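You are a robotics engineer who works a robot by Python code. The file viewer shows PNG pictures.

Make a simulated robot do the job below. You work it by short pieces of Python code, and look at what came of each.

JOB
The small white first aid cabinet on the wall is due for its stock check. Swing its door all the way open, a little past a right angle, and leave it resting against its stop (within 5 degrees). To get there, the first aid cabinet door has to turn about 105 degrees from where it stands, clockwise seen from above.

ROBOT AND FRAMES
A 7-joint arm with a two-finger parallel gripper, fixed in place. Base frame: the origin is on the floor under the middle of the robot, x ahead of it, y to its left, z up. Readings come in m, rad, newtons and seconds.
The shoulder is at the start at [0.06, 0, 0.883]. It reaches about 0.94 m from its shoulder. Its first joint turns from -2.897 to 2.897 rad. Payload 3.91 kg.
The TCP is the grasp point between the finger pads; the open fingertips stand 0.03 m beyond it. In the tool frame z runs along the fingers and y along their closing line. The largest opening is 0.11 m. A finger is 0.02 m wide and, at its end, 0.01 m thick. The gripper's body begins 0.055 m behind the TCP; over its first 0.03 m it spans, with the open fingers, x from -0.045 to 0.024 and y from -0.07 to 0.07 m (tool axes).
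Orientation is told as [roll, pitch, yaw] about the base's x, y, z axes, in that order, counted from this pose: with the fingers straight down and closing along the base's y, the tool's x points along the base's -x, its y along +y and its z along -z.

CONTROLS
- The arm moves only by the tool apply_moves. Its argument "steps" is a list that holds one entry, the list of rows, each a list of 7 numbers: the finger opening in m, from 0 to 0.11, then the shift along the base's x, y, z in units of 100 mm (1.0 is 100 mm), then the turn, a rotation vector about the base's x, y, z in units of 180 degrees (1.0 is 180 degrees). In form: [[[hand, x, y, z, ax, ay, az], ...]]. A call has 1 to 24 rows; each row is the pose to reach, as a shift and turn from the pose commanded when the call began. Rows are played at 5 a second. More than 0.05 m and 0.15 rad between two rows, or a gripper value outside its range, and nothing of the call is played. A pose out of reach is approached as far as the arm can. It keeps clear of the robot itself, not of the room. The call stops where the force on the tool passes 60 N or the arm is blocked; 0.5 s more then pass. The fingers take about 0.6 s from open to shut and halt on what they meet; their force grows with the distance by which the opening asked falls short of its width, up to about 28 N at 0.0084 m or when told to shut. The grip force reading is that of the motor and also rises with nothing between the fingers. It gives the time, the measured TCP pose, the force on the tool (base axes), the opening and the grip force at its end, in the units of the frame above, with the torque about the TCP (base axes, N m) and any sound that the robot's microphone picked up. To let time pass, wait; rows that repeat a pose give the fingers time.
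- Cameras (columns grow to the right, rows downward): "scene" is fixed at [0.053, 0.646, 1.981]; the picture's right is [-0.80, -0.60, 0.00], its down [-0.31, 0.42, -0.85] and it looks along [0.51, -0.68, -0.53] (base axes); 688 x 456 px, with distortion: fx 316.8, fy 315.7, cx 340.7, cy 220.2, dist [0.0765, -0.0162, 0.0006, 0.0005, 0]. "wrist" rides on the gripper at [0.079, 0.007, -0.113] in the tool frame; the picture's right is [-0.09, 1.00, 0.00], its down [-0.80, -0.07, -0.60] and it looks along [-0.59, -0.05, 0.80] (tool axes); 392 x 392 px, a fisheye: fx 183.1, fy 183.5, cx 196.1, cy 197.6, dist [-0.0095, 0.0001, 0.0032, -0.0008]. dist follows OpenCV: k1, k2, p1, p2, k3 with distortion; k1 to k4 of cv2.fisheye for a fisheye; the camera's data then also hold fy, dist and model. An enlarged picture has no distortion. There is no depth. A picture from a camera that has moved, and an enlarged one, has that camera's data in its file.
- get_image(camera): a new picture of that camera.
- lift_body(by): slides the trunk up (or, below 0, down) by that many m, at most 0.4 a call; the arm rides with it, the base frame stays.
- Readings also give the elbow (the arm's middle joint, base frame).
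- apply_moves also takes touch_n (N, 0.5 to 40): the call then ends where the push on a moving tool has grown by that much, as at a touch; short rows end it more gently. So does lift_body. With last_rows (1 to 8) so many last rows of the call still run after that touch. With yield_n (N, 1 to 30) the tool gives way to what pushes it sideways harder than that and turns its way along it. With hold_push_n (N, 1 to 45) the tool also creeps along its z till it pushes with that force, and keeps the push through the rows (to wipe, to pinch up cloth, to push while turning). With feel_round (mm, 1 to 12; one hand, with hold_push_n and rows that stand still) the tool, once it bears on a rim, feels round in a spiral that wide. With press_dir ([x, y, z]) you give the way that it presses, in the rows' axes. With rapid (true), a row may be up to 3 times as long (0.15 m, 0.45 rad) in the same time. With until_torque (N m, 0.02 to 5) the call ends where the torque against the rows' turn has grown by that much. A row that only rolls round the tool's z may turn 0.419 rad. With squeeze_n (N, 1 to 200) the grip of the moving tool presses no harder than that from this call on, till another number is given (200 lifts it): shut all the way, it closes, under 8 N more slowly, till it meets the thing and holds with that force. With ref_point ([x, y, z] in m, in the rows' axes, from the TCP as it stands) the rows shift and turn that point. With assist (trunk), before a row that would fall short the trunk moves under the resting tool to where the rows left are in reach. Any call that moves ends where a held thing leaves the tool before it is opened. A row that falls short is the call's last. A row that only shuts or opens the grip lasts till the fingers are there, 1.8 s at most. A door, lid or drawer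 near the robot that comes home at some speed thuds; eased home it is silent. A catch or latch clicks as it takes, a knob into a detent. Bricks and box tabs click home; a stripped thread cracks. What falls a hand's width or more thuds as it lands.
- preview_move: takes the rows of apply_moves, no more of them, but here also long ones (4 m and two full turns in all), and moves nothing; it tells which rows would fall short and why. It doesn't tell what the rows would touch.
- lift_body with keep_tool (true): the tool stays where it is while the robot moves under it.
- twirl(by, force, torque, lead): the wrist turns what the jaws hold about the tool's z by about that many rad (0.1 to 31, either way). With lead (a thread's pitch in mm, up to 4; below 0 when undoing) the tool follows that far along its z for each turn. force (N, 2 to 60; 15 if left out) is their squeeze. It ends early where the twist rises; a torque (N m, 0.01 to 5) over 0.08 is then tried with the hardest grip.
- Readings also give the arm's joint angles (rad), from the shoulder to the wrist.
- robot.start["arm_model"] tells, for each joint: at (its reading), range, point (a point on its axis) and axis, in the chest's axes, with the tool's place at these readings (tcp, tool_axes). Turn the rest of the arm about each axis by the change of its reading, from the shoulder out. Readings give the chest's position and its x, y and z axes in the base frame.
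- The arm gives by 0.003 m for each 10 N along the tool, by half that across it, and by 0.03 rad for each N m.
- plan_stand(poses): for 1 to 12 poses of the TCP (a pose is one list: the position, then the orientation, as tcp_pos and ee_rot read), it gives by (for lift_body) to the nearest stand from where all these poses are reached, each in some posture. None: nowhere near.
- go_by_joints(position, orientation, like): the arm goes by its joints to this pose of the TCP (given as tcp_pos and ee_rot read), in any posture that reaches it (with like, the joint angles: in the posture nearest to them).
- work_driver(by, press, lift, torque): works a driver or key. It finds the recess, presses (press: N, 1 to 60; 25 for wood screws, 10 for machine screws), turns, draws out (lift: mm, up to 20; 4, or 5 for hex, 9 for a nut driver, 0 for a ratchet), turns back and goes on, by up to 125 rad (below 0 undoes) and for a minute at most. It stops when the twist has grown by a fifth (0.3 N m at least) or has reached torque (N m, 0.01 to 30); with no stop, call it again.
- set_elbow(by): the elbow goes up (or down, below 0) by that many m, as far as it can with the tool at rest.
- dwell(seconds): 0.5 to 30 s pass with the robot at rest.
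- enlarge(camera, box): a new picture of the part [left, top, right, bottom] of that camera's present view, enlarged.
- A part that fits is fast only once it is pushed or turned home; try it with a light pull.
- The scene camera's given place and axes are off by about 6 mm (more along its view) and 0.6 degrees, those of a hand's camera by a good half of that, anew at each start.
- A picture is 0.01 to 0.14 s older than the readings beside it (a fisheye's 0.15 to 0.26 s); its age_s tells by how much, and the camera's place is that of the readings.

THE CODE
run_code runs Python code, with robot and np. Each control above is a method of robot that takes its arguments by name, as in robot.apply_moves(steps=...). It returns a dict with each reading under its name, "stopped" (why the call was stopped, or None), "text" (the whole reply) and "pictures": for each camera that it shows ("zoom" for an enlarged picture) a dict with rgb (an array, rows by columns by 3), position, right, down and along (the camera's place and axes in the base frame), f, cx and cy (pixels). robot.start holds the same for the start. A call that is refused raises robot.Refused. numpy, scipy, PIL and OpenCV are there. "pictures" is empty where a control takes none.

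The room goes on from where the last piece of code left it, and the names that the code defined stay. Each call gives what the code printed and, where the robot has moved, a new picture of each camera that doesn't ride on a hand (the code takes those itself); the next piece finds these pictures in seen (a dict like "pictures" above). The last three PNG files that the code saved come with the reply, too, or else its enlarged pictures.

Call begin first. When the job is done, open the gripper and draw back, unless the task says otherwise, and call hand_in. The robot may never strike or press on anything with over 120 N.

Request:
begin()

```text
The code runs in /workdir/runs/start0.
time: 0.0
tcp_pos: [0.449, 0.0614, 1.2333]
ee_rot: [0.0, -0.003, 0.0]
force: [0.4, 0.7, 0.5]
moment: [0.02, 0.01, -0.01]
width: 0.1099
grasp_force: 0.0
joint angles: [-0.154, 0.143, 0.0, 0.984, 0.0, 2.011, 0.155]
elbow: [0.1512, 0.014, 1.2528]
trunk travel left (down, up): [-0.328, 0.282]
chest position: [-0.0013, -0.0, 0.8834]
chest axes: [[1.0, 0.0, 0.0], [0.0, 1.0, -0.0001], [0.0, 0.0001, 1.0]]
at 0 s; pictures: scene
```

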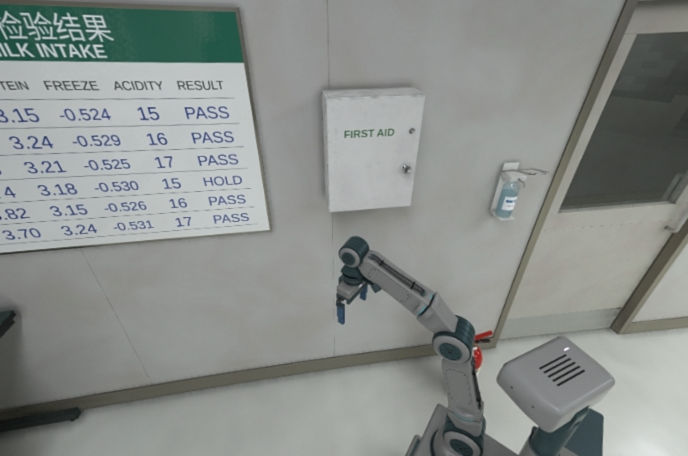

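```python
print({k:v for k,v in robot.start.items() if k not in('pictures','text')})
p=robot.start['pictures']
for k,v in p.items(): print(k,{a:b for a,b in v.items() if a!='rgb'})
r=robot.enlarge(camera='scene',box=[300,70,450,230])
print(r['text'])
r=robot.enlarge(camera='scene',box=[380,115,440,185])
w=robot.get_image(camera='wrist')
print({a:b for a,b in w['pictures']['wrist'].items() if a!='rgb'})
```

```text
{'stopped': None, 'time': 0.0, 'tcp_pos': [0.449, 0.0614, 1.2333], 'ee_rot': [0.0, -0.003, 0.0], 'force': [0.4, 0.7, 0.5], 'moment': [0.02, 0.01, -0.01], 'width': 0.1099, 'grasp_force': 0.0, 'joint angles': [-0.154, 0.143, 0.0, 0.984, 0.0, 2.011, 0.155], 'elbow': [0.1512, 0.014, 1.2528], 'trunk travel left (down, up)': [-0.328, 0.282], 'chest position': [-0.0013, -0.0, 0.8834], 'chest axes': [[1.0, 0.0, 0.0], [0.0, 1.0, -0.0001], [0.0, 0.0001, 1.0]], 'arm_model': {'at': [-0.15411, 0.14364, 0.00052, 0.98367, 0.0, 2.00992, 0.15481], 'range': [[-2.86234, 2.86234], [-1.46608, 2.05949], [-2.56563, 2.56563], [0.03491, 2.56563], [-2.86234, 2.86234], [-2.00713, 2.00713], [-3.00197, 3.00197]], 'point': [[0.06, -0.0001, -0.1599], [0.06, -0.0001, 0.0001], [0.0761, 0.0024, 0.1129], [0.1507, 0.014, 0.3707], [0.2346, 0.0271, 0.453], [0.447, 0.0602, 0.5551], [0.4473, 0.0602, 0.4851]], 'axis': [[0.0, 0.0001, -1.0], [-0.1536, 0.9881, 0.0001], [0.1414, 0.0219, 0.9897], [-0.1541, 0.9881, 0.0002], [0.8925, 0.1391, 0.4292], [-0.1541, 0.9881, 0.0001], [0.0043, 0.0008, -1.0]], 'slides': [False, False, False, False, False, False, False], 'tcp': [0.4479, 0.0603, 0.3501], 'tool_axes': [[-1.0, 0.0001, -0.0043], [0.0001, 1.0, 0.0008], [0.0043, 0.0008, -1.0]]}}
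scene {'position': array([0.053, 0.646, 1.981]), 'right': array([-0.8012, -0.5984,  0.    ]), 'down': array([-0.3146,  0.4212, -0.8506]), 'along': array([ 0.509 , -0.6815, -0.5257]), 'f': 316.8, 'cx': 340.7, 'cy': 220.2, 'fy': 315.7, 'dist': array([ 0.0765, -0.0162,  0.0006,  0.0005,  0.    ]), 'model': 'radial', 'age_s': 0.038}
wrist {'position': array([0.3701, 0.0664, 1.3455]), 'right': array([8.740e-02, 9.962e-01, 3.000e-04]), 'down': array([ 0.7985, -0.0703,  0.5979]), 'along': array([ 0.5956, -0.0521, -0.8016]), 'f': 183.1, 'cx': 196.1, 'cy': 197.6, 'fy': 183.5, 'dist': array([-0.0095,  0.0001,  0.0032, -0.0008]), 'model': 'fisheye', 'age_s': 0.165}
2.86 times; it has an f, cx and cy of its own
{'position': array([0.3701, 0.0664, 1.3455]), 'right': array([8.740e-02, 9.962e-01, 3.000e-04]), 'down': array([ 0.7985, -0.0703,  0.5979]), 'along': array([ 0.5956, -0.0521, -0.8016]), 'f': 183.1, 'cx': 196.1, 'cy': 197.6, 'fy': 183.5, 'dist': array([-0.0095,  0.0001,  0.0032, -0.0008]), 'model': 'fisheye', 'age_s': 0.165}
at 0 s; pictures: 002_zoom.png, 003_zoom.png
```

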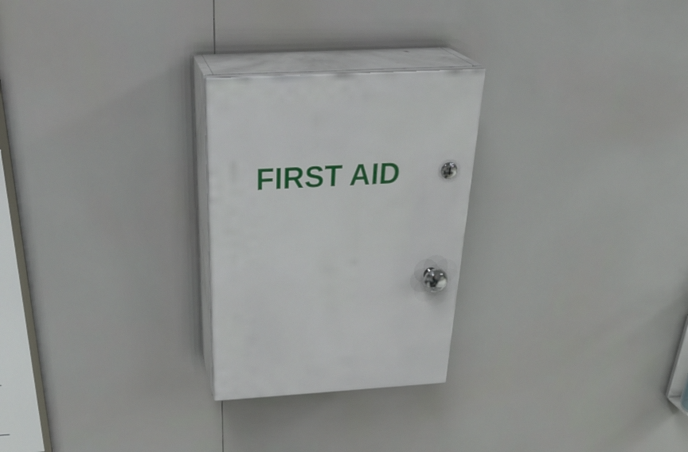

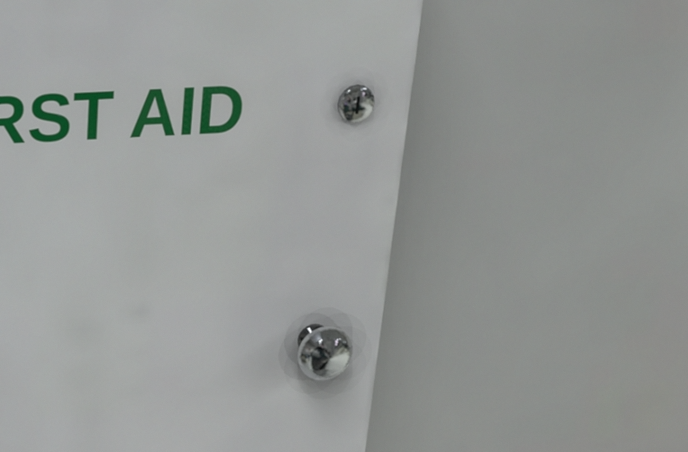

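```python
import cv2
from PIL import Image
from scipy.spatial.transform import Rotation as Rot
def ray(pic,u,v):
    K=np.array([[pic['f'],0,pic['cx']],[0,pic.get('fy',pic['f']),pic['cy']],[0,0,1]],float)
    pt=np.array([[[u,v]]],float)
    if pic.get('model')=='fisheye':
        x=cv2.fisheye.undistortPoints(pt,K,np.array(pic['dist'],float))[0,0]
    elif pic.get('dist') is not None:
        x=cv2.undistortPoints(pt,K,np.array(pic['dist'],float))[0,0]
    else: x=[(u-K[0,2])/K[0,0],(v-K[1,2])/K[1,1]]
    d=x[0]*np.array(pic['right'])+x[1]*np.array(pic['down'])+np.array(pic['along'])
    return np.array(pic['position']),d/np.linalg.norm(d)
def onz(pic,u,v,z):
    o,d=ray(pic,u,v); return o+d*(z-o[2])/d[2]
def save(pic,name,s=1):
    im=Image.fromarray(np.asarray(pic['rgb']).astype('uint8'))
    if s!=1: im=im.resize((int(im.width*s),int(im.height*s)),Image.LANCZOS)
    im.save(name)
S=robot.start['pictures']['scene']
save(S,'s.png',2); save(w['pictures']['wrist'],'w.png',2)
for uv in [(100,407),(250,379),(430,356),(640,332)]: print(onz(S,*uv,0))
```

```text
[1.85138394 0.62077317 0.        ]
[1.26778886 0.00166093 0.        ]
[ 0.39963045 -0.85272183  0.        ]
[-7.09112763e-01 -1.98278844e+00  2.22044605e-16]
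at 0 s; pictures: s.png, w.png
```

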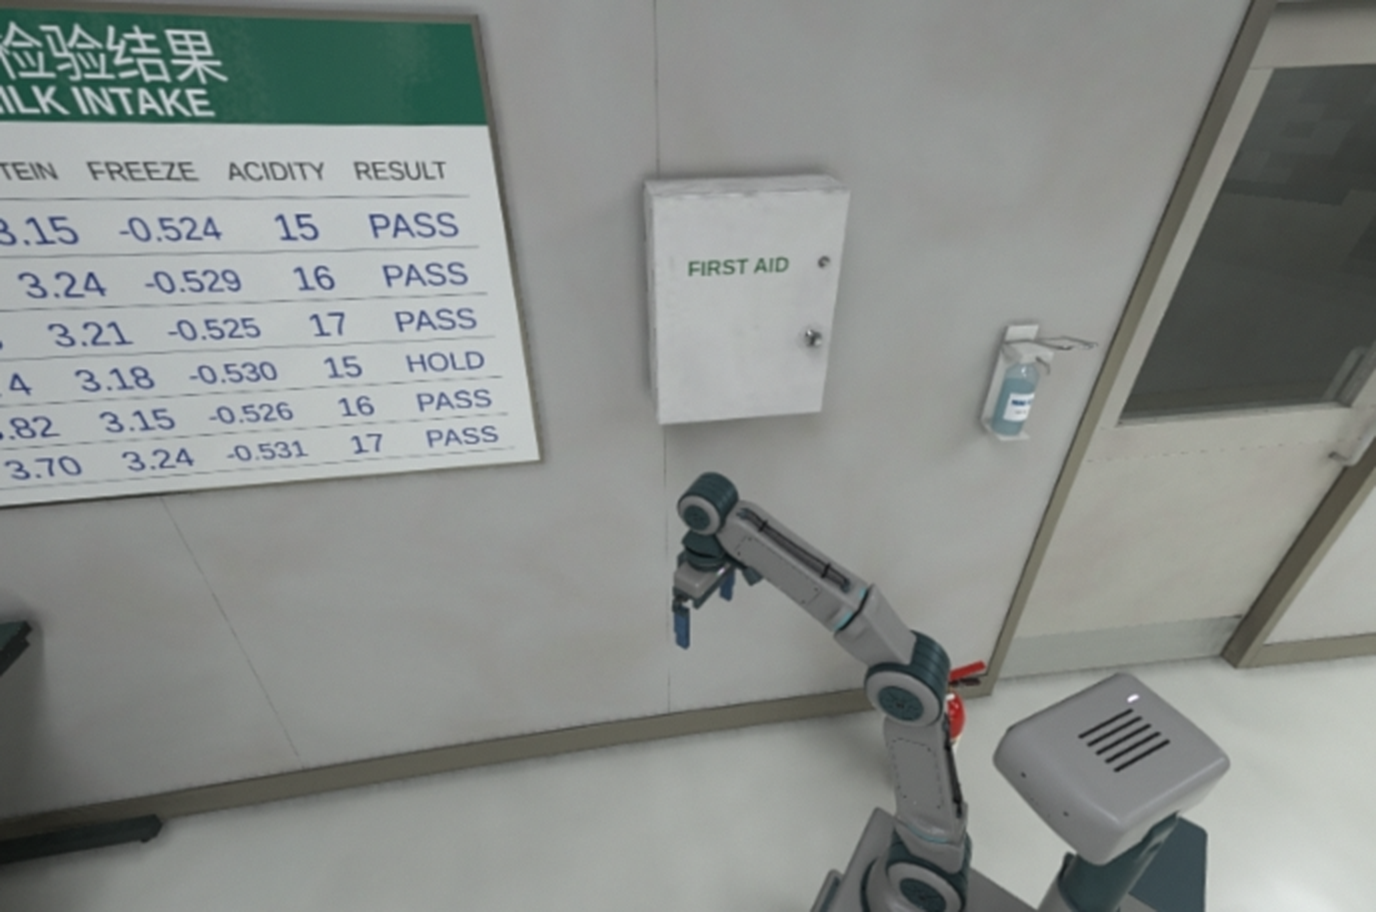

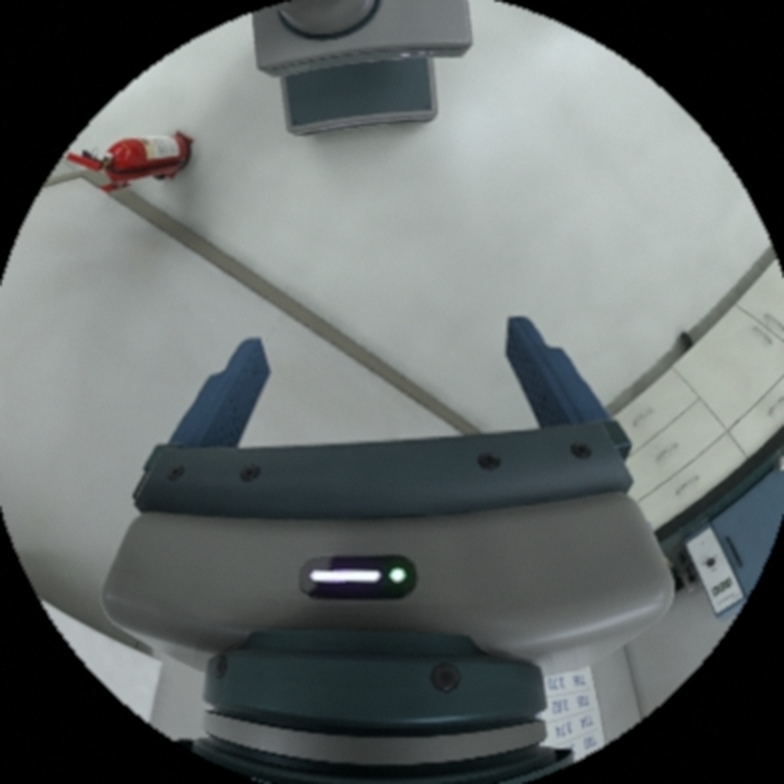

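```python
pts=np.array([onz(S,u/2,v/2,0) for u,v in [(200,812),(400,781),(600,748),(850,713),(1300,665)]]);print(pts)
c=pts[:,:2].mean(0); t=np.linalg.svd(pts[:,:2]-c)[2][0]; print(t,c, np.degrees(np.arctan2(t[1],t[0])))
n=np.array([t[1],-t[0],0]); 
if n[0]>0:n=-n
dw=n[:2]@c; print(n,dw)
def onpl(pic,u,v,n,dd):
    o,d=ray(pic,u,v); return o+d*(dd-n@o)/(n@d)
Z=robot.enlarge(camera='scene',box=[300,70,450,230])['pictures']['zoom']
print({a:b for a,b in Z.items() if a!='rgb'})
a=onpl(Z,194,55,n,dw-0.01);b=onpl(Z,447,47,n,dw-0.01);print(a,b)
for uv in[(206,76),(485,69)]:
    q=onz(Z,*uv,(a[2]+b[2])/2);print(q,n@q-dw)
dd=n@q
for uv in[(206,76),(485,69),(215,400),(446,382),(430,275),(450,170)]:
    print(onpl(Z,*uv,n,dd))
```

```text
[[ 1.85784175e+00  6.18399917e-01  0.00000000e+00]
 [ 1.46122134e+00  2.30002030e-01  2.22044605e-16]
 [ 1.02954366e+00 -2.13172295e-01  0.00000000e+00]
 [ 4.25325395e-01 -8.27992217e-01  0.00000000e+00]
 [-7.63429714e-01 -2.02066337e+00  2.22044605e-16]]
[-0.70392641 -0.71027292] [ 0.80210049 -0.44268519] -134.742875181703
[-0.71027292  0.70392641  0.        ] -0.8813280431410531
{'position': array([0.053, 0.646, 1.981]), 'right': array([-0.8012, -0.5984,  0.    ]), 'down': array([-0.3146,  0.4212, -0.8506]), 'along': array([ 0.509 , -0.6815, -0.5257]), 'f': 905.8, 'cx': 247.3, 'cy': 424.1, 'age_s': 0.038}
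[ 0.89626942 -0.36187327  1.76031461] [ 0.64437883 -0.61603488  1.7620022 ]
[ 0.78991931 -0.25639938  1.76115841] 0.13978345814505988
[ 0.53568344 -0.50175829  1.76115841] 0.14764569378629133
[ 0.78491875 -0.25027591  1.7626502 ]
[ 0.53568344 -0.50175829  1.76115841]
[ 0.78322208 -0.25198788  1.30812098]
[ 0.53357851 -0.5038822   1.30936292]
[ 0.56510532 -0.47207115  1.48620926]
[ 0.55715504 -0.4800931   1.63471063]
at 0 s; pictures: 005_zoom.png
```

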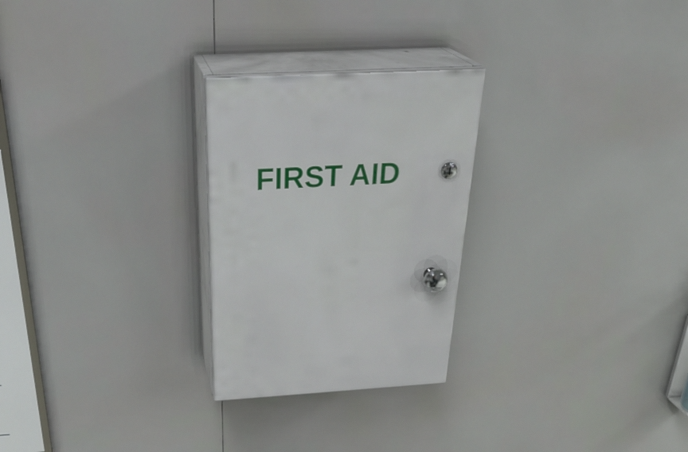

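```python
R0=np.diag([-1.,1,-1])
def Rof(rpy): return Rot.from_euler('xyz',rpy).as_matrix()@R0
def rpyof(R): 
    import warnings
    with warnings.catch_warnings():
        warnings.simplefilter('ignore')
        return Rot.from_matrix(R@R0.T).as_euler('xyz')
def Rh(yaw,pitch=0,roll=0):
    # tool z level at heading yaw (deg), pitch up, camera below for roll 0
    return Rot.from_euler('z',yaw,degrees=True).as_matrix()@Rot.from_euler('y',-90-pitch,degrees=True).as_matrix()@R0@Rot.from_euler('z',roll,degrees=True).as_matrix()
last=robot.start
def cur(): return np.array(last['tcp_pos']),Rof(last['ee_rot'])
def row(p,R,g,p0,Rc): return [g,*((np.array(p)-p0)*10),*(Rot.from_matrix(R@Rc.T).as_rotvec()/np.pi)]
def show(r):
    print({k:r.get(k) for k in ['stopped','time','tcp_pos','ee_rot','force','moment','width','grasp_force','joint angles','elbow','trunk travel left (down, up)']})
    for l in r['text'].split('\n'):
        if 'sound' in l.lower() or 'hear' in l.lower(): print(l)
def rows_to(p,R,g,dl=0.03,da=0.1):
    p0,Rc=cur(); rv=Rot.from_matrix(R@Rc.T).as_rotvec(); dp=np.array(p)-p0
    N=max(1,int(np.ceil(max(np.linalg.norm(dp)/dl,np.linalg.norm(rv)/da))))
    return [[g,*(dp*10*i/N),*(rv/np.pi*i/N)] for i in range(1,N+1)]
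def move(p,R,g,dl=0.03,da=0.1,**kw):
    global last
    rs=rows_to(p,R,g,dl,da)
    assert len(rs)<=24,len(rs)
    last=robot.apply_moves(steps=[[list(map(float,x)) for x in rs]],**kw); show(last); return last
H=np.array([0.785,-0.25,0]); K0=np.array([0.565,-0.472,1.486])+0.02*n
def rotH(p,a,H_=None):
    H_=H if H_ is None else H_
    return H_+Rot.from_euler('z',-a,degrees=True).apply(p-H_)
poses=[[*(K0+0.15*n),*rpyof(Rh(-45))]]+[[*rotH(K0,a),*rpyof(Rh(-45-a))] for a in (0,20,40,60,70)]
print(np.round(poses,3))
print(robot.plan_stand(poses=[list(map(float,x)) for x in poses])['text'])
print(robot.preview_move(steps=[[list(map(float,x)) for x in rows_to(K0+0.15*n,Rh(-45),0.11,0.04,0.12)]])['text'])
```

```text
[[ 0.444 -0.352  1.486 -0.785 -1.571  0.   ]
 [ 0.551 -0.458  1.486 -0.785 -1.571  0.   ]
 [ 0.494 -0.365  1.486 -1.134 -1.571  0.   ]
 [ 0.472 -0.259  1.486 -1.484 -1.571  0.   ]
 [ 0.488 -0.151  1.486 -1.833 -1.571  0.   ]
 [ 0.51  -0.101  1.486 -2.007 -1.571  0.   ]]
by: 0.2
every row is in reach
at 0 s; pictures: scene
```

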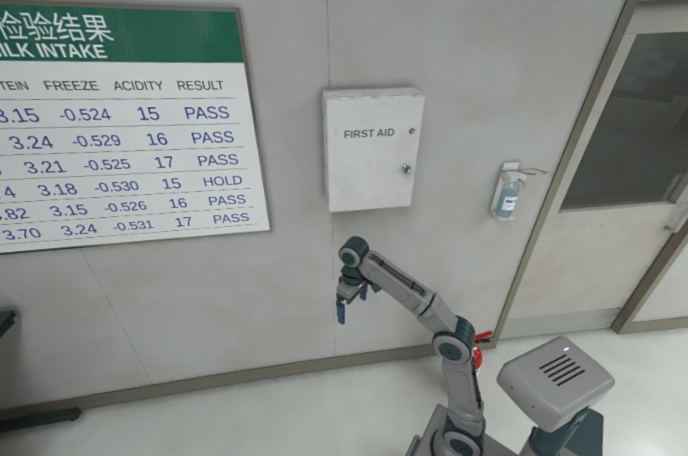

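```python
last=robot.lift_body(by=0.2); show(last)
print(robot.preview_move(steps=[[list(map(float,x)) for x in rows_to(K0+0.17*n,Rh(-45),0.11,0.04,0.1)]])['text'])
```

```text
{'stopped': None, 'time': 2.8, 'tcp_pos': [0.448, 0.0609, 1.4314], 'ee_rot': [0.0, -0.003, 0.0], 'force': [0.5, -0.1, 0.0], 'moment': [0.02, 0.01, 0.01], 'width': 0.1099, 'grasp_force': 0.1, 'joint angles': [-0.157, 0.143, -0.003, 0.983, 0.0, 2.011, 0.155], 'elbow': [0.1506, 0.0161, 1.4521], 'trunk travel left (down, up)': [-0.528, 0.082]}
every row is in reach
at 3 s; pictures: scene
```

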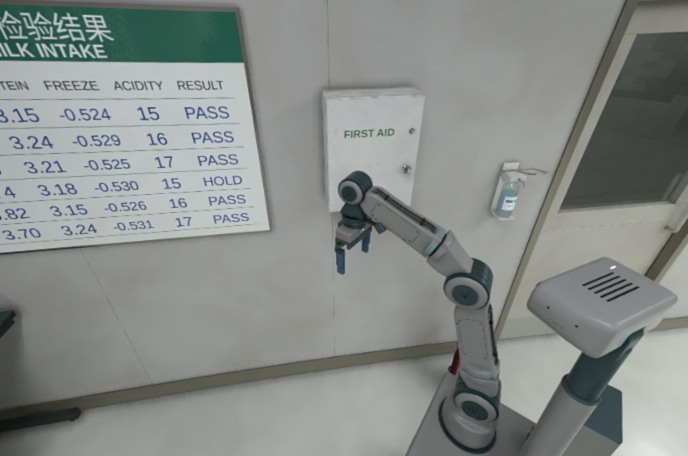

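```python
move(K0+0.17*n,Rh(-45),0.11,0.04,0.1)
robot.dwell(seconds=0.5)
W1=robot.get_image(camera='wrist')['pictures']['wrist']; save(W1,'w.png',2)
```

```text
{'stopped': None, 'time': 7.8, 'tcp_pos': [0.4285, -0.3401, 1.4879], 'ee_rot': [-0.144, -1.57, -0.639], 'force': [-1.0, 0.4, 0.1], 'moment': [-0.01, 0.01, 0.03], 'width': 0.1099, 'grasp_force': 0.0, 'joint angles': [1.079, -0.253, 0.276, 1.84, -0.867, -0.04, 0.934], 'elbow': [0.0427, 0.0602, 1.4578], 'trunk travel left (down, up)': [-0.528, 0.082]}
at 8 s; pictures: scene, w.png
```

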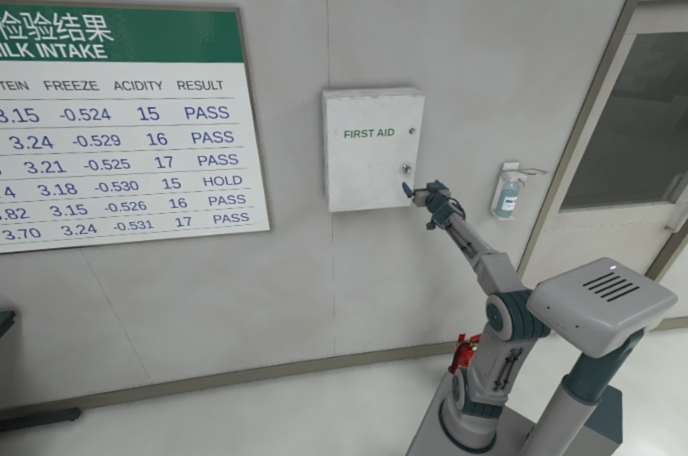

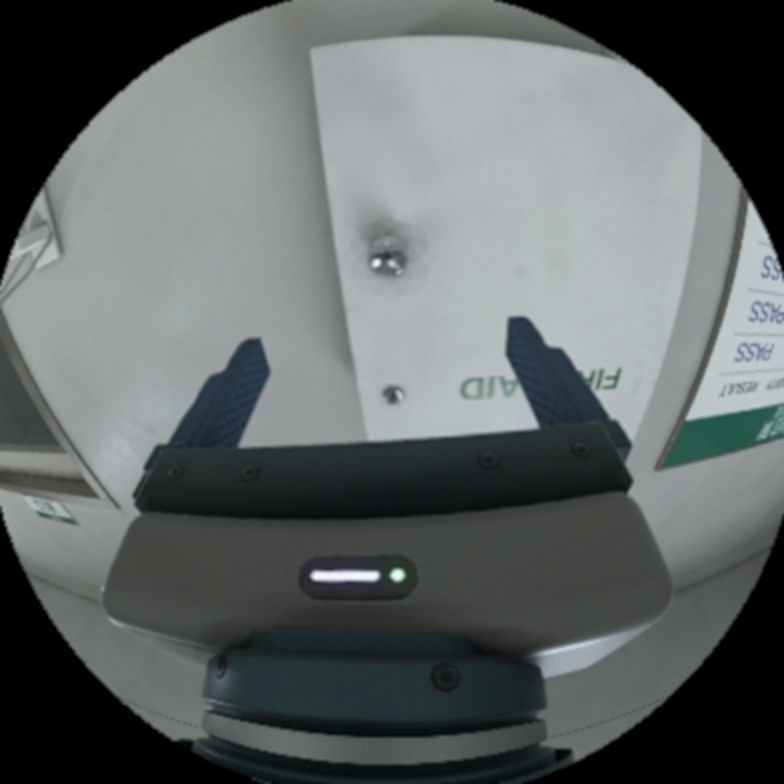

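```python
A1=robot.enlarge(camera='wrist',box=[160,95,230,165])['pictures']['zoom']; save(A1,'a1.png')
tt=np.array([0.704,0.710,0])
move(K0+0.10*n+0.10*tt+[0,0,0.06],Rh(-45),0.11,0.03,0.1)
robot.dwell(seconds=0.5)
W2=robot.get_image(camera='wrist')['pictures']['wrist']; save(W2,'w.png',2)
def proj(pic,P):
    P=np.array(P,float)-pic['position']; x=np.array([P@pic['right'],P@pic['down'],P@pic['along']])
    K=np.array([[pic['f'],0,pic['cx']],[0,pic.get('fy',pic['f']),pic['cy']],[0,0,1]],float)
    if pic.get('model')=='fisheye':
        return cv2.fisheye.projectPoints(x.reshape(1,1,3),np.zeros(3),np.zeros(3),K,np.array(pic['dist'],float))[0].ravel()
    return cv2.projectPoints(x.reshape(1,1,3),np.zeros(3),np.zeros(3),K,np.array(pic.get('dist',np.zeros(5)),float))[0].ravel()
u,v=proj(W2,K0);print(u,v)
A2=robot.enlarge(camera='wrist',box=[int(u-35),int(v-35),int(u+35),int(v+35)])['pictures']['zoom']; save(A2,'a2.png')
```

```text
{'stopped': None, 'time': 10.4, 'tcp_pos': [0.5507, -0.3177, 1.5452], 'ee_rot': [-2.736, -1.566, 1.951], 'force': [0.2, -0.2, 0.1], 'moment': [0.02, -0.01, 0.03], 'width': 0.1099, 'grasp_force': 0.1, 'joint angles': [1.529, 0.031, 1.101, 1.426, -1.269, 0.374, 1.215], 'elbow': [0.0953, -0.0249, 1.4581], 'trunk travel left (down, up)': [-0.528, 0.082]}
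110.39693744038105 111.70043323362175
at 11 s; pictures: scene, a1.png, w.png, a2.png
```

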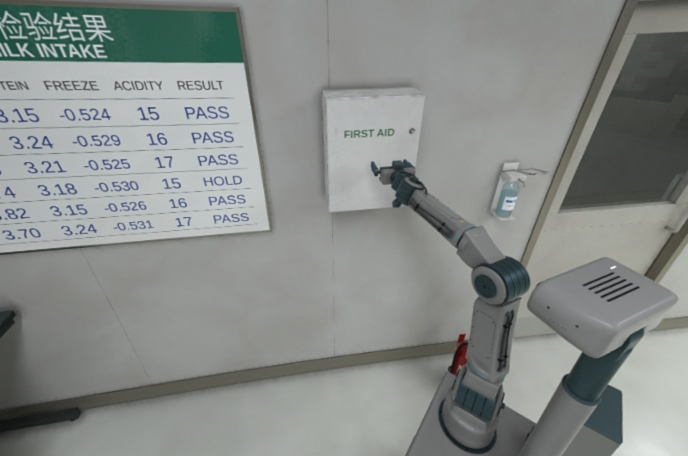

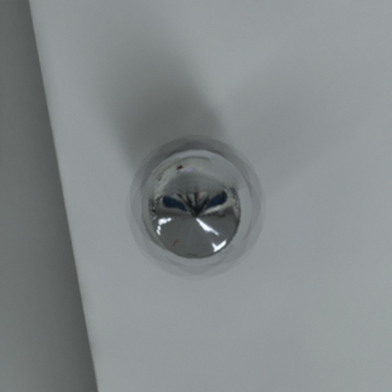

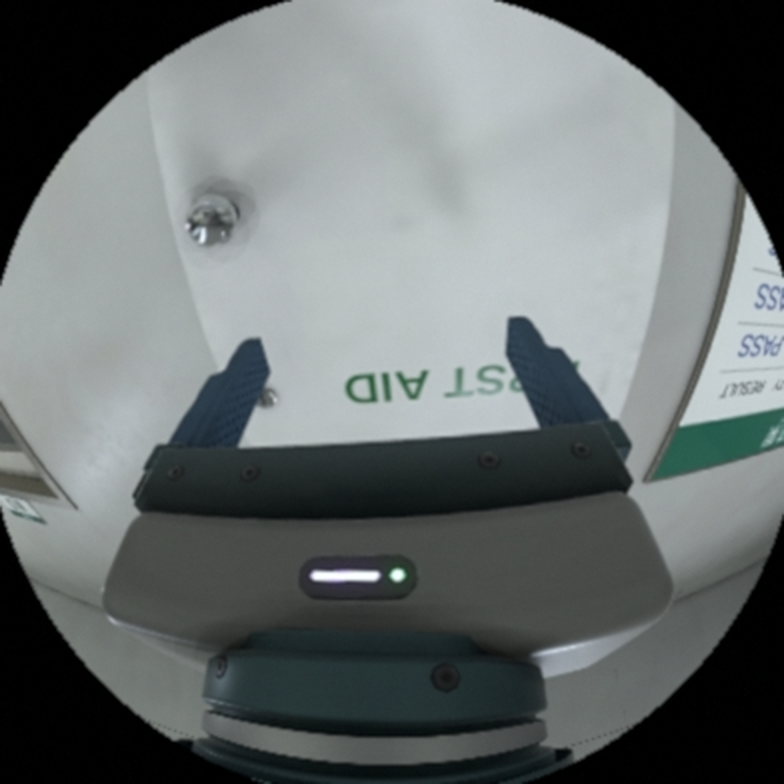

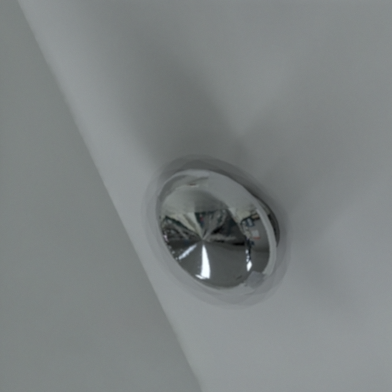

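```python
def tri(*obs):
    A=np.zeros((3,3));b=np.zeros(3);rs=[]
    for pic,u,v in obs:
        o,d=ray(pic,u,v);M=np.eye(3)-np.outer(d,d);A+=M;b+=M@o;rs.append((o,M))
    P=np.linalg.solve(A,b);return P,[round(float(np.linalg.norm(M@(P-o))),4) for o,M in rs]
print({a:b for a,b in A2.items() if a!='rgb'})
for nm,ob in dict(tip=[(A1,196,216),(A2,203,239)],rim=[(A1,196,204),(A2,215,232)],lock=[(W1,393/2,395/2),(W2,267/2,398/2)],D=[(W1,470/2,388/2),(W2,358/2,388/2)],
   tip3=[(A1,196,216),(A2,203,239),(Z,436,282)],corner=[(W1,311/2,48/2),(Z,446,382)],lock3=[(W1,393/2,395/2),(W2,267/2,398/2),(Z,450,170)]).items():
    P,e=tri(*ob);print(nm,P.round(4),e,round(n@P-dw,4),round(tt@P,4))
P,e=tri((A1,196,204),(A2,215,232))
print('dia',np.linalg.norm(onpl(A1,142,204,n,n@P)-onpl(A1,251,204,n,n@P)))
```

```text
{'position': array([ 0.4755, -0.233 ,  1.4663]), 'right': array([0.7044, 0.7047, 0.0855]), 'down': array([-0.4709,  0.3738,  0.799 ]), 'along': array([ 0.531 , -0.603 ,  0.5952]), 'f': 578.6, 'cx': 562.4, 'cy': 563.8, 'age_s': 0.176}
tip [ 0.538  -0.4502  1.4817] [0.0009, 0.0009] 0.1823 0.0591
rim [ 0.544  -0.4561  1.4807] [0.0011, 0.0011] 0.1739 0.0591
lock [ 0.5574 -0.484   1.6332] [0.0014, 0.0014] 0.1448 0.0488
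D [ 0.6098 -0.4243  1.627 ] [0.0008, 0.0008] 0.1495 0.128
tip3 [ 0.544  -0.4569  1.484 ] [0.0009, 0.0044, 0.0039] 0.1733 0.0586
corner [ 0.5451 -0.5275  1.2927] [0.0026, 0.0026] 0.1228 0.0092
lock3 [ 0.5581 -0.4842  1.6336] [0.0013, 0.0016, 0.0009] 0.1441 0.0491
dia 0.033683251362077435
at 11 s; pictures: none, as the robot has not moved
```

```python
n=np.array([-0.7103,0.7039,0]); tt=np.array([0.7039,0.7103,0])
def W(a,b,z): return n*(a+dw)+tt*b+np.array([0,0,z])
Kc=W(0.172,0.059,1.481); H=W(0.140,0.372,0); print(Kc,H)
def pose(a,h,back=0.008,K=None):
    K=Kc if K is None else K
    R=Rh(h,0,-90); return rotH(K,a)-R[:,2]*back,R
p0,Rc=cur()
seq=[(Kc+0.10*n,Rh(-45,0,0)),(Kc+0.10*n,Rh(-45,0,-90)),pose(0,-45)]+[pose(a,-45-a*25/105) for a in range(7,113,7)]
r=robot.preview_move(steps=[[list(map(float,row(p,R,0.06,p0,Rc))) for p,R in seq]]);print(r['text'])
for p,R in seq: print(p.round(3),(p-R[:,2]*0.205).round(3))
```

```text
[ 0.54536581 -0.45738831  1.481     ] [ 0.78841611 -0.25758921  0.        ]
every row is in reach
[ 0.474 -0.387  1.481] [ 0.329 -0.242  1.481]
[ 0.474 -0.387  1.481] [ 0.329 -0.242  1.481]
[ 0.54  -0.452  1.481] [ 0.395 -0.307  1.481]
[ 0.517 -0.42   1.481] [ 0.377 -0.271  1.481]
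[ 0.499 -0.387  1.481] [ 0.363 -0.234  1.481]
[ 0.485 -0.351  1.481] [ 0.353 -0.194  1.481]
[ 0.475 -0.314  1.481] [ 0.348 -0.153  1.481]
[ 0.47  -0.275  1.481] [ 0.348 -0.111  1.481]
[ 0.47  -0.237  1.481] [ 0.352 -0.069  1.481]
[ 0.474 -0.199  1.481] [ 0.361 -0.027  1.481]
[ 0.483 -0.161  1.481] [0.375 0.013 1.481]
[ 0.496 -0.125  1.481] [0.394 0.053 1.481]
[ 0.514 -0.09   1.481] [0.416 0.09  1.481]
[ 0.535 -0.059  1.481] [0.443 0.125 1.481]
[ 0.561 -0.03   1.481] [0.474 0.156 1.481]
[ 0.59  -0.004  1.481] [0.509 0.184 1.481]
[0.621 0.018 1.481] [0.546 0.209 1.481]
[0.656 0.036 1.481] [0.585 0.229 1.481]
[0.692 0.05  1.481] [0.627 0.245 1.481]
at 11 s; pictures: scene
```

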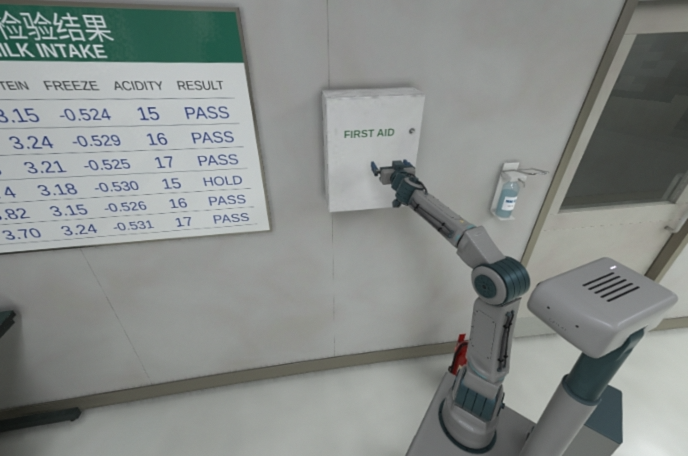

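```python
move(Kc+0.075*n,Rh(-45,0,-90),0.07,0.03,0.1)
last=robot.dwell(seconds=0.6)
W3=robot.get_image(camera='wrist')['pictures']['wrist']; save(W3,'w.png',2)
u,v=proj(W3,Kc);print(u,v)
A3=robot.enlarge(camera='wrist',box=[int(u-35),int(v-35),int(u+35),int(v+35)])['pictures']['zoom']; save(A3,'a3.png')
print(proj(A3,Kc),proj(A3,Kc+0.009*n))
```

```text
{'stopped': None, 'time': 14.6, 'tcp_pos': [0.4934, -0.4017, 1.481], 'ee_rot': [-1.569, -0.007, 0.782], 'force': [-0.5, -0.2, 0.1], 'moment': [0.01, -0.02, -0.01], 'width': 0.0701, 'grasp_force': 0.2, 'joint angles': [1.576, -0.012, 0.841, 1.632, -2.337, 0.075, 0.782], 'elbow': [0.0869, -0.021, 1.4612], 'trunk travel left (down, up)': [-0.528, 0.082]}
194.82858433215026 152.23464260901972
[201.09334302 210.28185986] [200.82721253 227.28377793]
at 15 s; pictures: scene, w.png, a3.png
```

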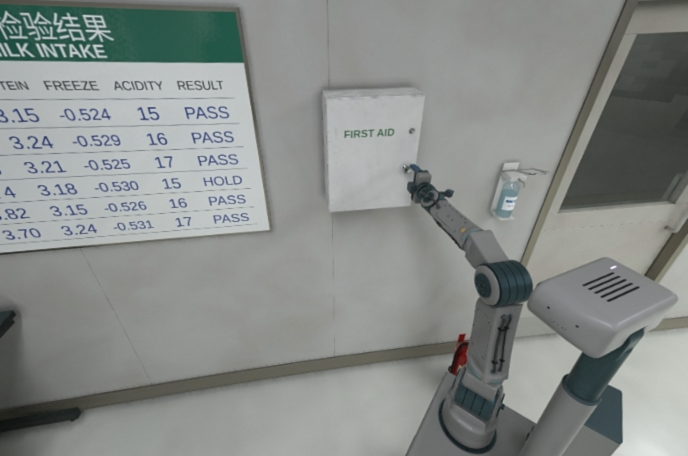

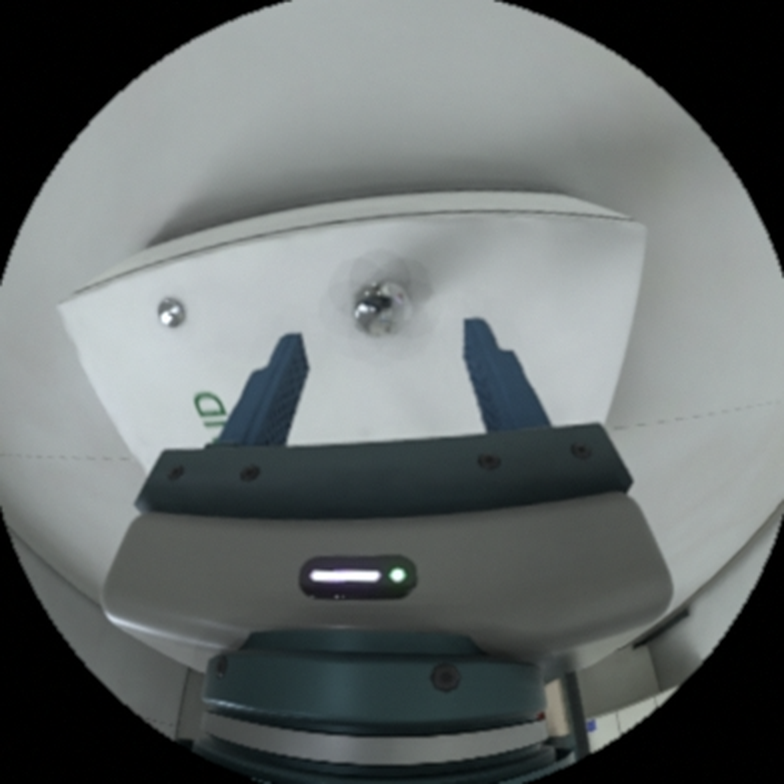

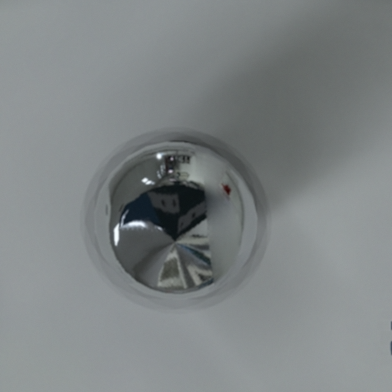

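```python
for nm,ob in dict(tip=[(A1,196,216),(A2,203,239),(A3,174,242)],rim=[(A1,196,204),(A2,215,232),(A3,176,217)],lock=[(W1,393/2,395/2),(W2,267/2,398/2),(W3,172/2,313/2)]).items():
    P,e=tri(*ob);print(nm,P.round(4),e,round(n@P-dw,4),round(tt@P,4))
p0,Rc=cur()
A4=robot.enlarge(camera='wrist',box=[130,120,260,250])['pictures']['zoom']
im=np.array(A4['rgb']).astype('uint8').copy(); im=cv2.resize(im,None,fx=2,fy=2)
for sy in(-1,1):
  for x in(-.01,.01):
    for y in (0.035,0.045):
        q=proj(A4,p0+Rc@np.array([x,sy*y,0.03])); cv2.circle(im,(int(q[0]*2),int(q[1]*2)),3,(255,0,0),-1)
Image.fromarray(im).save('f.png')
```

```text
tip [ 0.5376 -0.4488  1.4832] [0.0026, 0.0009, 0.0034] 0.1836 0.0596
rim [ 0.5444 -0.4565  1.4827] [0.0029, 0.0012, 0.0037] 0.1733 0.0589
lock [ 0.5547 -0.479   1.6306] [0.0028, 0.0008, 0.0022] 0.1502 0.0503
at 15 s; pictures: f.png
```

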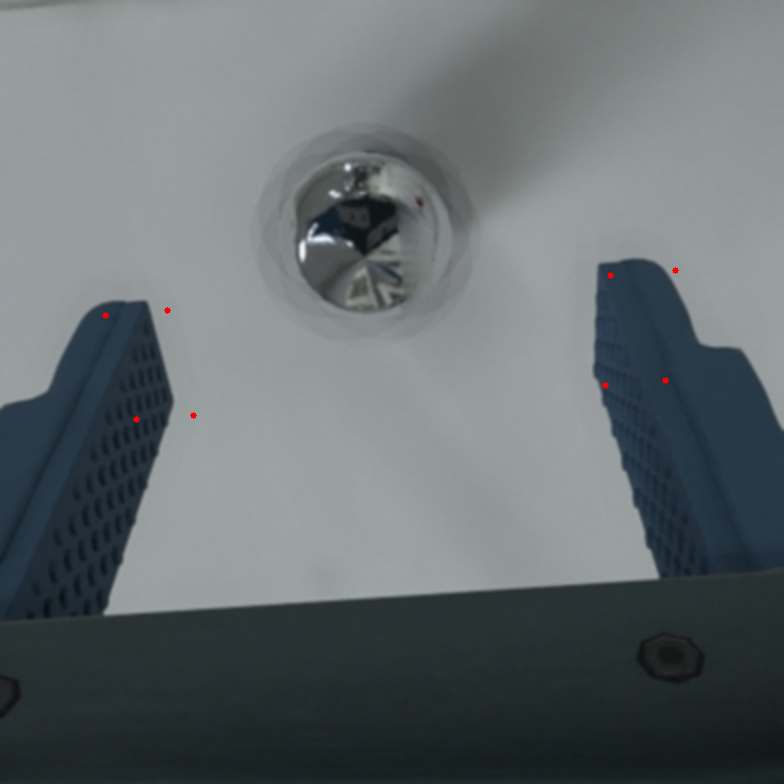

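```python
Kc=W(0.173,0.0615,1.483)
Rg=Rh(-44.75,0,-90)
move(Kc+0.025*n,Rg,0.06,0.015,0.1)
last=robot.dwell(seconds=0.6)
move(Kc-0.006*n,Rg,0.06,0.002,0.1,touch_n=2.5)
p0,Rc=cur();print(n@p0-dw,tt@p0)
W4=robot.get_image(camera='wrist')['pictures']['wrist']; save(W4,'w.png',2)
```

```text
{'stopped': None, 'time': 16.5, 'tcp_pos': [0.5275, -0.4374, 1.4832], 'ee_rot': [-1.576, -0.001, 0.79], 'force': [0.5, 0.3, 1.0], 'moment': [0.0, 0.02, 0.01], 'width': 0.0601, 'grasp_force': 0.1, 'joint angles': [1.41, 0.169, 0.789, 1.475, -1.876, 0.157, 0.188], 'elbow': [0.1028, -0.0859, 1.4545], 'trunk travel left (down, up)': [-0.528, 0.082]}
{'stopped': "stopped in row 11: the force on the tool changed by as much as was asked; the commanded pose now lies on the row's line, as far along as the tool got", 'time': 19.8, 'tcp_pos': [0.5422, -0.4485, 1.4825], 'ee_rot': [-1.575, -0.001, 0.79], 'force': [-1.8, 1.7, 0.6], 'moment': [0.02, 0.05, -0.01], 'width': 0.0601, 'grasp_force': 0.1, 'joint angles': [1.351, 0.222, 0.759, 1.417, -1.791, 0.178, 0.068], 'elbow': [0.106, -0.1003, 1.4465], 'trunk travel left (down, up)': [-0.528, 0.082]}
0.18050423314105302 0.06308503
at 20 s; pictures: scene, w.png
```

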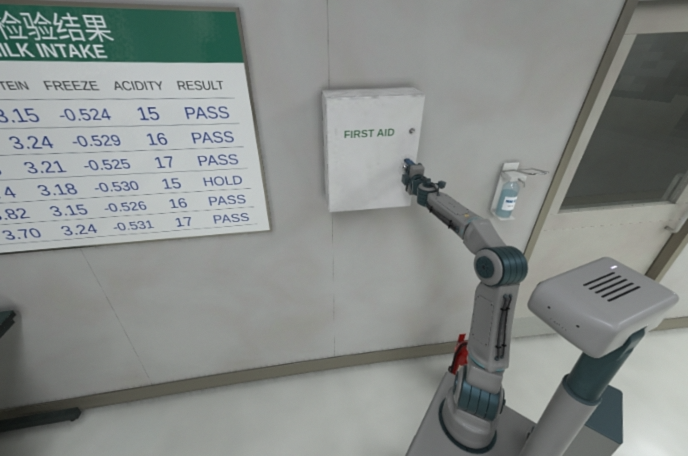

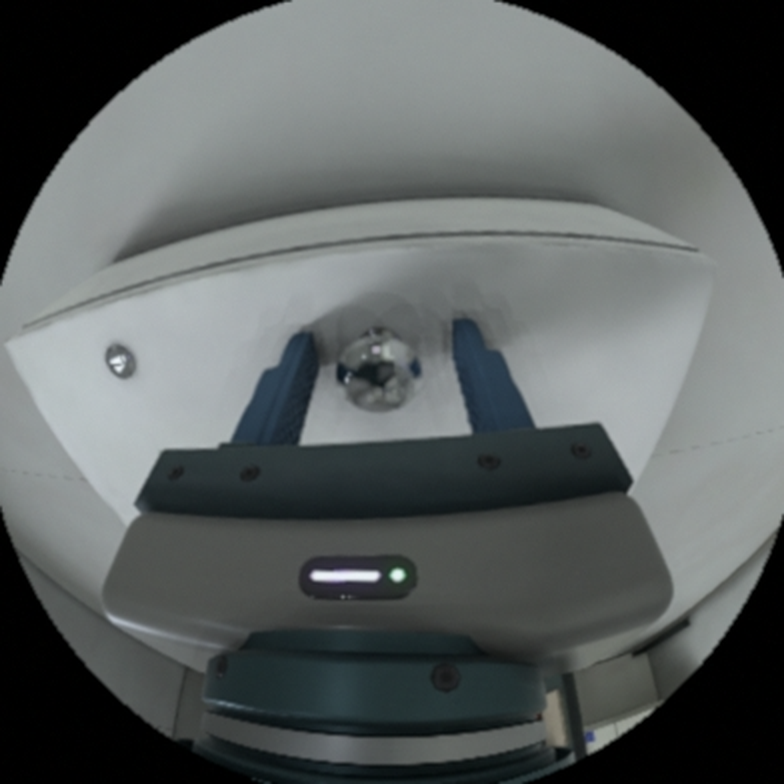

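```python
move(W(0.1875,0.0625,1.4845),Rg,0.06,0.004,0.1)
last=robot.dwell(seconds=0.6); show(last)
p0,Rc=cur();print(n@p0-dw,tt@p0)
A5=robot.enlarge(camera='wrist',box=[140,130,250,240])['pictures']['zoom']; save(A5,'a5.png',2)
```

```text
{'stopped': None, 'time': 20.7, 'tcp_pos': [0.5355, -0.4449, 1.4854], 'ee_rot': [-1.563, 0.007, 0.791], 'force': [-0.2, 0.5, 0.0], 'moment': [-0.01, 0.0, -0.01], 'width': 0.0601, 'grasp_force': 0.0, 'joint angles': [1.346, 0.197, 0.738, 1.426, -1.67, 0.162, -0.038], 'elbow': [0.1071, -0.0931, 1.4501], 'trunk travel left (down, up)': [-0.528, 0.082]}
{'stopped': None, 'time': 21.3, 'tcp_pos': [0.5353, -0.445, 1.4855], 'ee_rot': [-1.565, 0.007, 0.791], 'force': [0.2, -0.5, -0.7], 'moment': [-0.01, 0.0, 0.01], 'width': 0.0601, 'grasp_force': 0.0, 'joint angles': [1.347, 0.197, 0.738, 1.426, -1.672, 0.162, -0.038], 'elbow': [0.1096, -0.0914, 1.4484], 'trunk travel left (down, up)': [-0.528, 0.082]}
0.18786895314105312 0.06071416999999995
at 21 s; pictures: scene, a5.png
```

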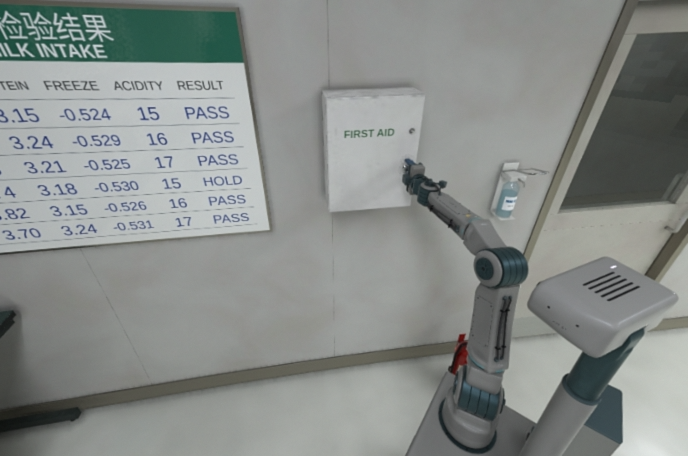

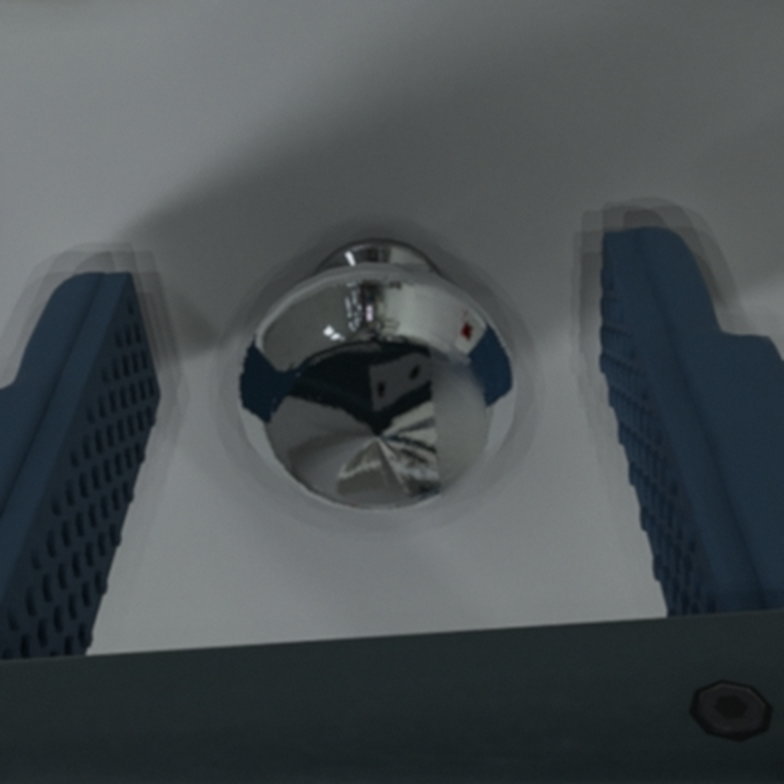

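```python
last=robot.apply_moves(steps=[[[0.045,0,0,0,0,0,0],[0.0,0,0,0,0,0,0],[0.0,0,0,0,0,0,0],[0.0,0,0,0,0,0,0]]]); show(last)
last=robot.dwell(seconds=0.6); show(last)
A6=robot.enlarge(camera='wrist',box=[140,130,250,240])['pictures']['zoom']; save(A6,'a6.png',2)
pg,Rgr=cur()
```

```text
{'stopped': None, 'time': 22.8, 'tcp_pos': [0.537, -0.4456, 1.4825], 'ee_rot': [-1.563, 0.007, 0.791], 'force': [-1.4, 0.9, -0.9], 'moment': [-0.24, -0.25, -0.02], 'width': 0.0335, 'grasp_force': 28.2, 'joint angles': [1.347, 0.197, 0.738, 1.428, -1.674, 0.161, -0.033], 'elbow': [0.1096, -0.0914, 1.4484], 'trunk travel left (down, up)': [-0.528, 0.082]}
{'stopped': None, 'time': 23.4, 'tcp_pos': [0.537, -0.4457, 1.4825], 'ee_rot': [-1.562, 0.004, 0.793], 'force': [-2.4, 1.3, -2.6], 'moment': [-0.19, -0.24, 0.0], 'width': 0.0335, 'grasp_force': 28.5, 'joint angles': [1.347, 0.197, 0.738, 1.428, -1.676, 0.161, -0.031], 'elbow': [0.106, -0.0955, 1.4495], 'trunk travel left (down, up)': [-0.528, 0.082]}
at 23 s; pictures: scene, a6.png
```

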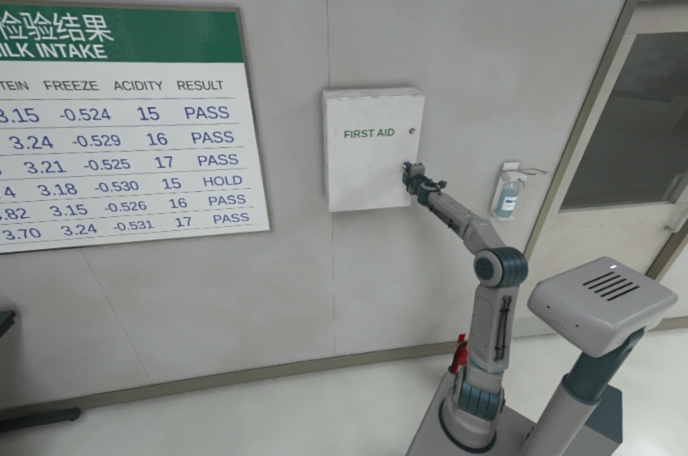

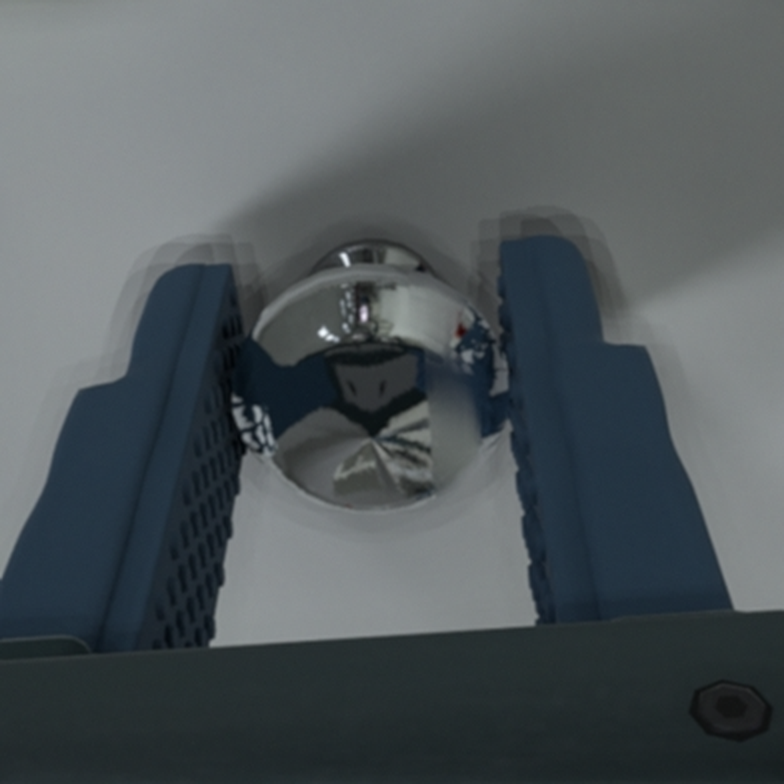

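```python
off=0.012
K=pg+Rgr[:,2]*off; H=W(0.145,0.372,0)
def Rz(a): return Rot.from_euler('z',a,degrees=True).as_matrix()
def arc(a0,a1,dh,step=1.0,**kw):
    # knob goes round H from a0 to a1, heading changes by dh; relative to the commanded pose
    global last
    N=int(np.ceil(abs(a1-a0)/step)); p0,Rc=cur(); rs=[]
    for i in range(1,N+1):
        a=a0+(a1-a0)*i/N; h=dh*i/N
        dp=rotH(K,a)-rotH(K,a0)-(Rz(h)@Rc[:,2]-Rc[:,2])*off
        rs.append([0.0,*map(float,dp*10),0.0,0.0,h/180])
    last=robot.apply_moves(steps=[rs],**kw); show(last)
def kn():
    p,R=cur(); return p+R[:,2]*off
def ang():
    a=kn()-H;b=K-H
    return -np.degrees(np.arctan2(b[0]*a[1]-b[1]*a[0],a[:2]@b[:2])), np.linalg.norm(a[:2]),np.linalg.norm(b[:2])
arc(0,6,-1.5,step=0.5,touch_n=20)
print(last['text']);print(ang())
A7=robot.get_image(camera='wrist')['pictures']['wrist']; save(A7,'w.png',2)
```

```text
{'stopped': None, 'time': 26.1, 'tcp_pos': [0.5169, -0.4205, 1.4854], 'ee_rot': [-1.566, 0.002, 0.763], 'force': [1.9, -0.9, -3.6], 'moment': [0.03, -0.31, -0.22], 'width': 0.0335, 'grasp_force': 27.6, 'joint angles': [1.384, 0.094, 0.735, 1.531, -1.794, 0.161, 0.162], 'elbow': [0.0987, -0.0595, 1.4579], 'trunk travel left (down, up)': [-0.528, 0.082]}
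time: 26.1
tcp_pos: [0.5169, -0.4205, 1.4854]
ee_rot: [-1.566, 0.002, 0.763]
force: [1.9, -0.9, -3.6]
moment: [0.03, -0.31, -0.22]
width: 0.0335
grasp_force: 27.6
joint angles: [1.384, 0.094, 0.735, 1.531, -1.794, 0.161, 0.162]
elbow: [0.0987, -0.0595, 1.4579]
joints allow a turn about the tool's z of: [2.967, -3.142]
trunk travel left (down, up): [-0.528, 0.082]
chest position: [0.001, -0.0002, 1.0826]
chest axes: [[1.0, 0.0, -0.0007], [0.0, 1.0, 0.0007], [0.0007, -0.0007, 1.0]]
(np.float64(5.900382760963994), np.float64(0.31319418962644086), np.float64(0.3119171760808753))
at 26 s; pictures: scene, w.png
```

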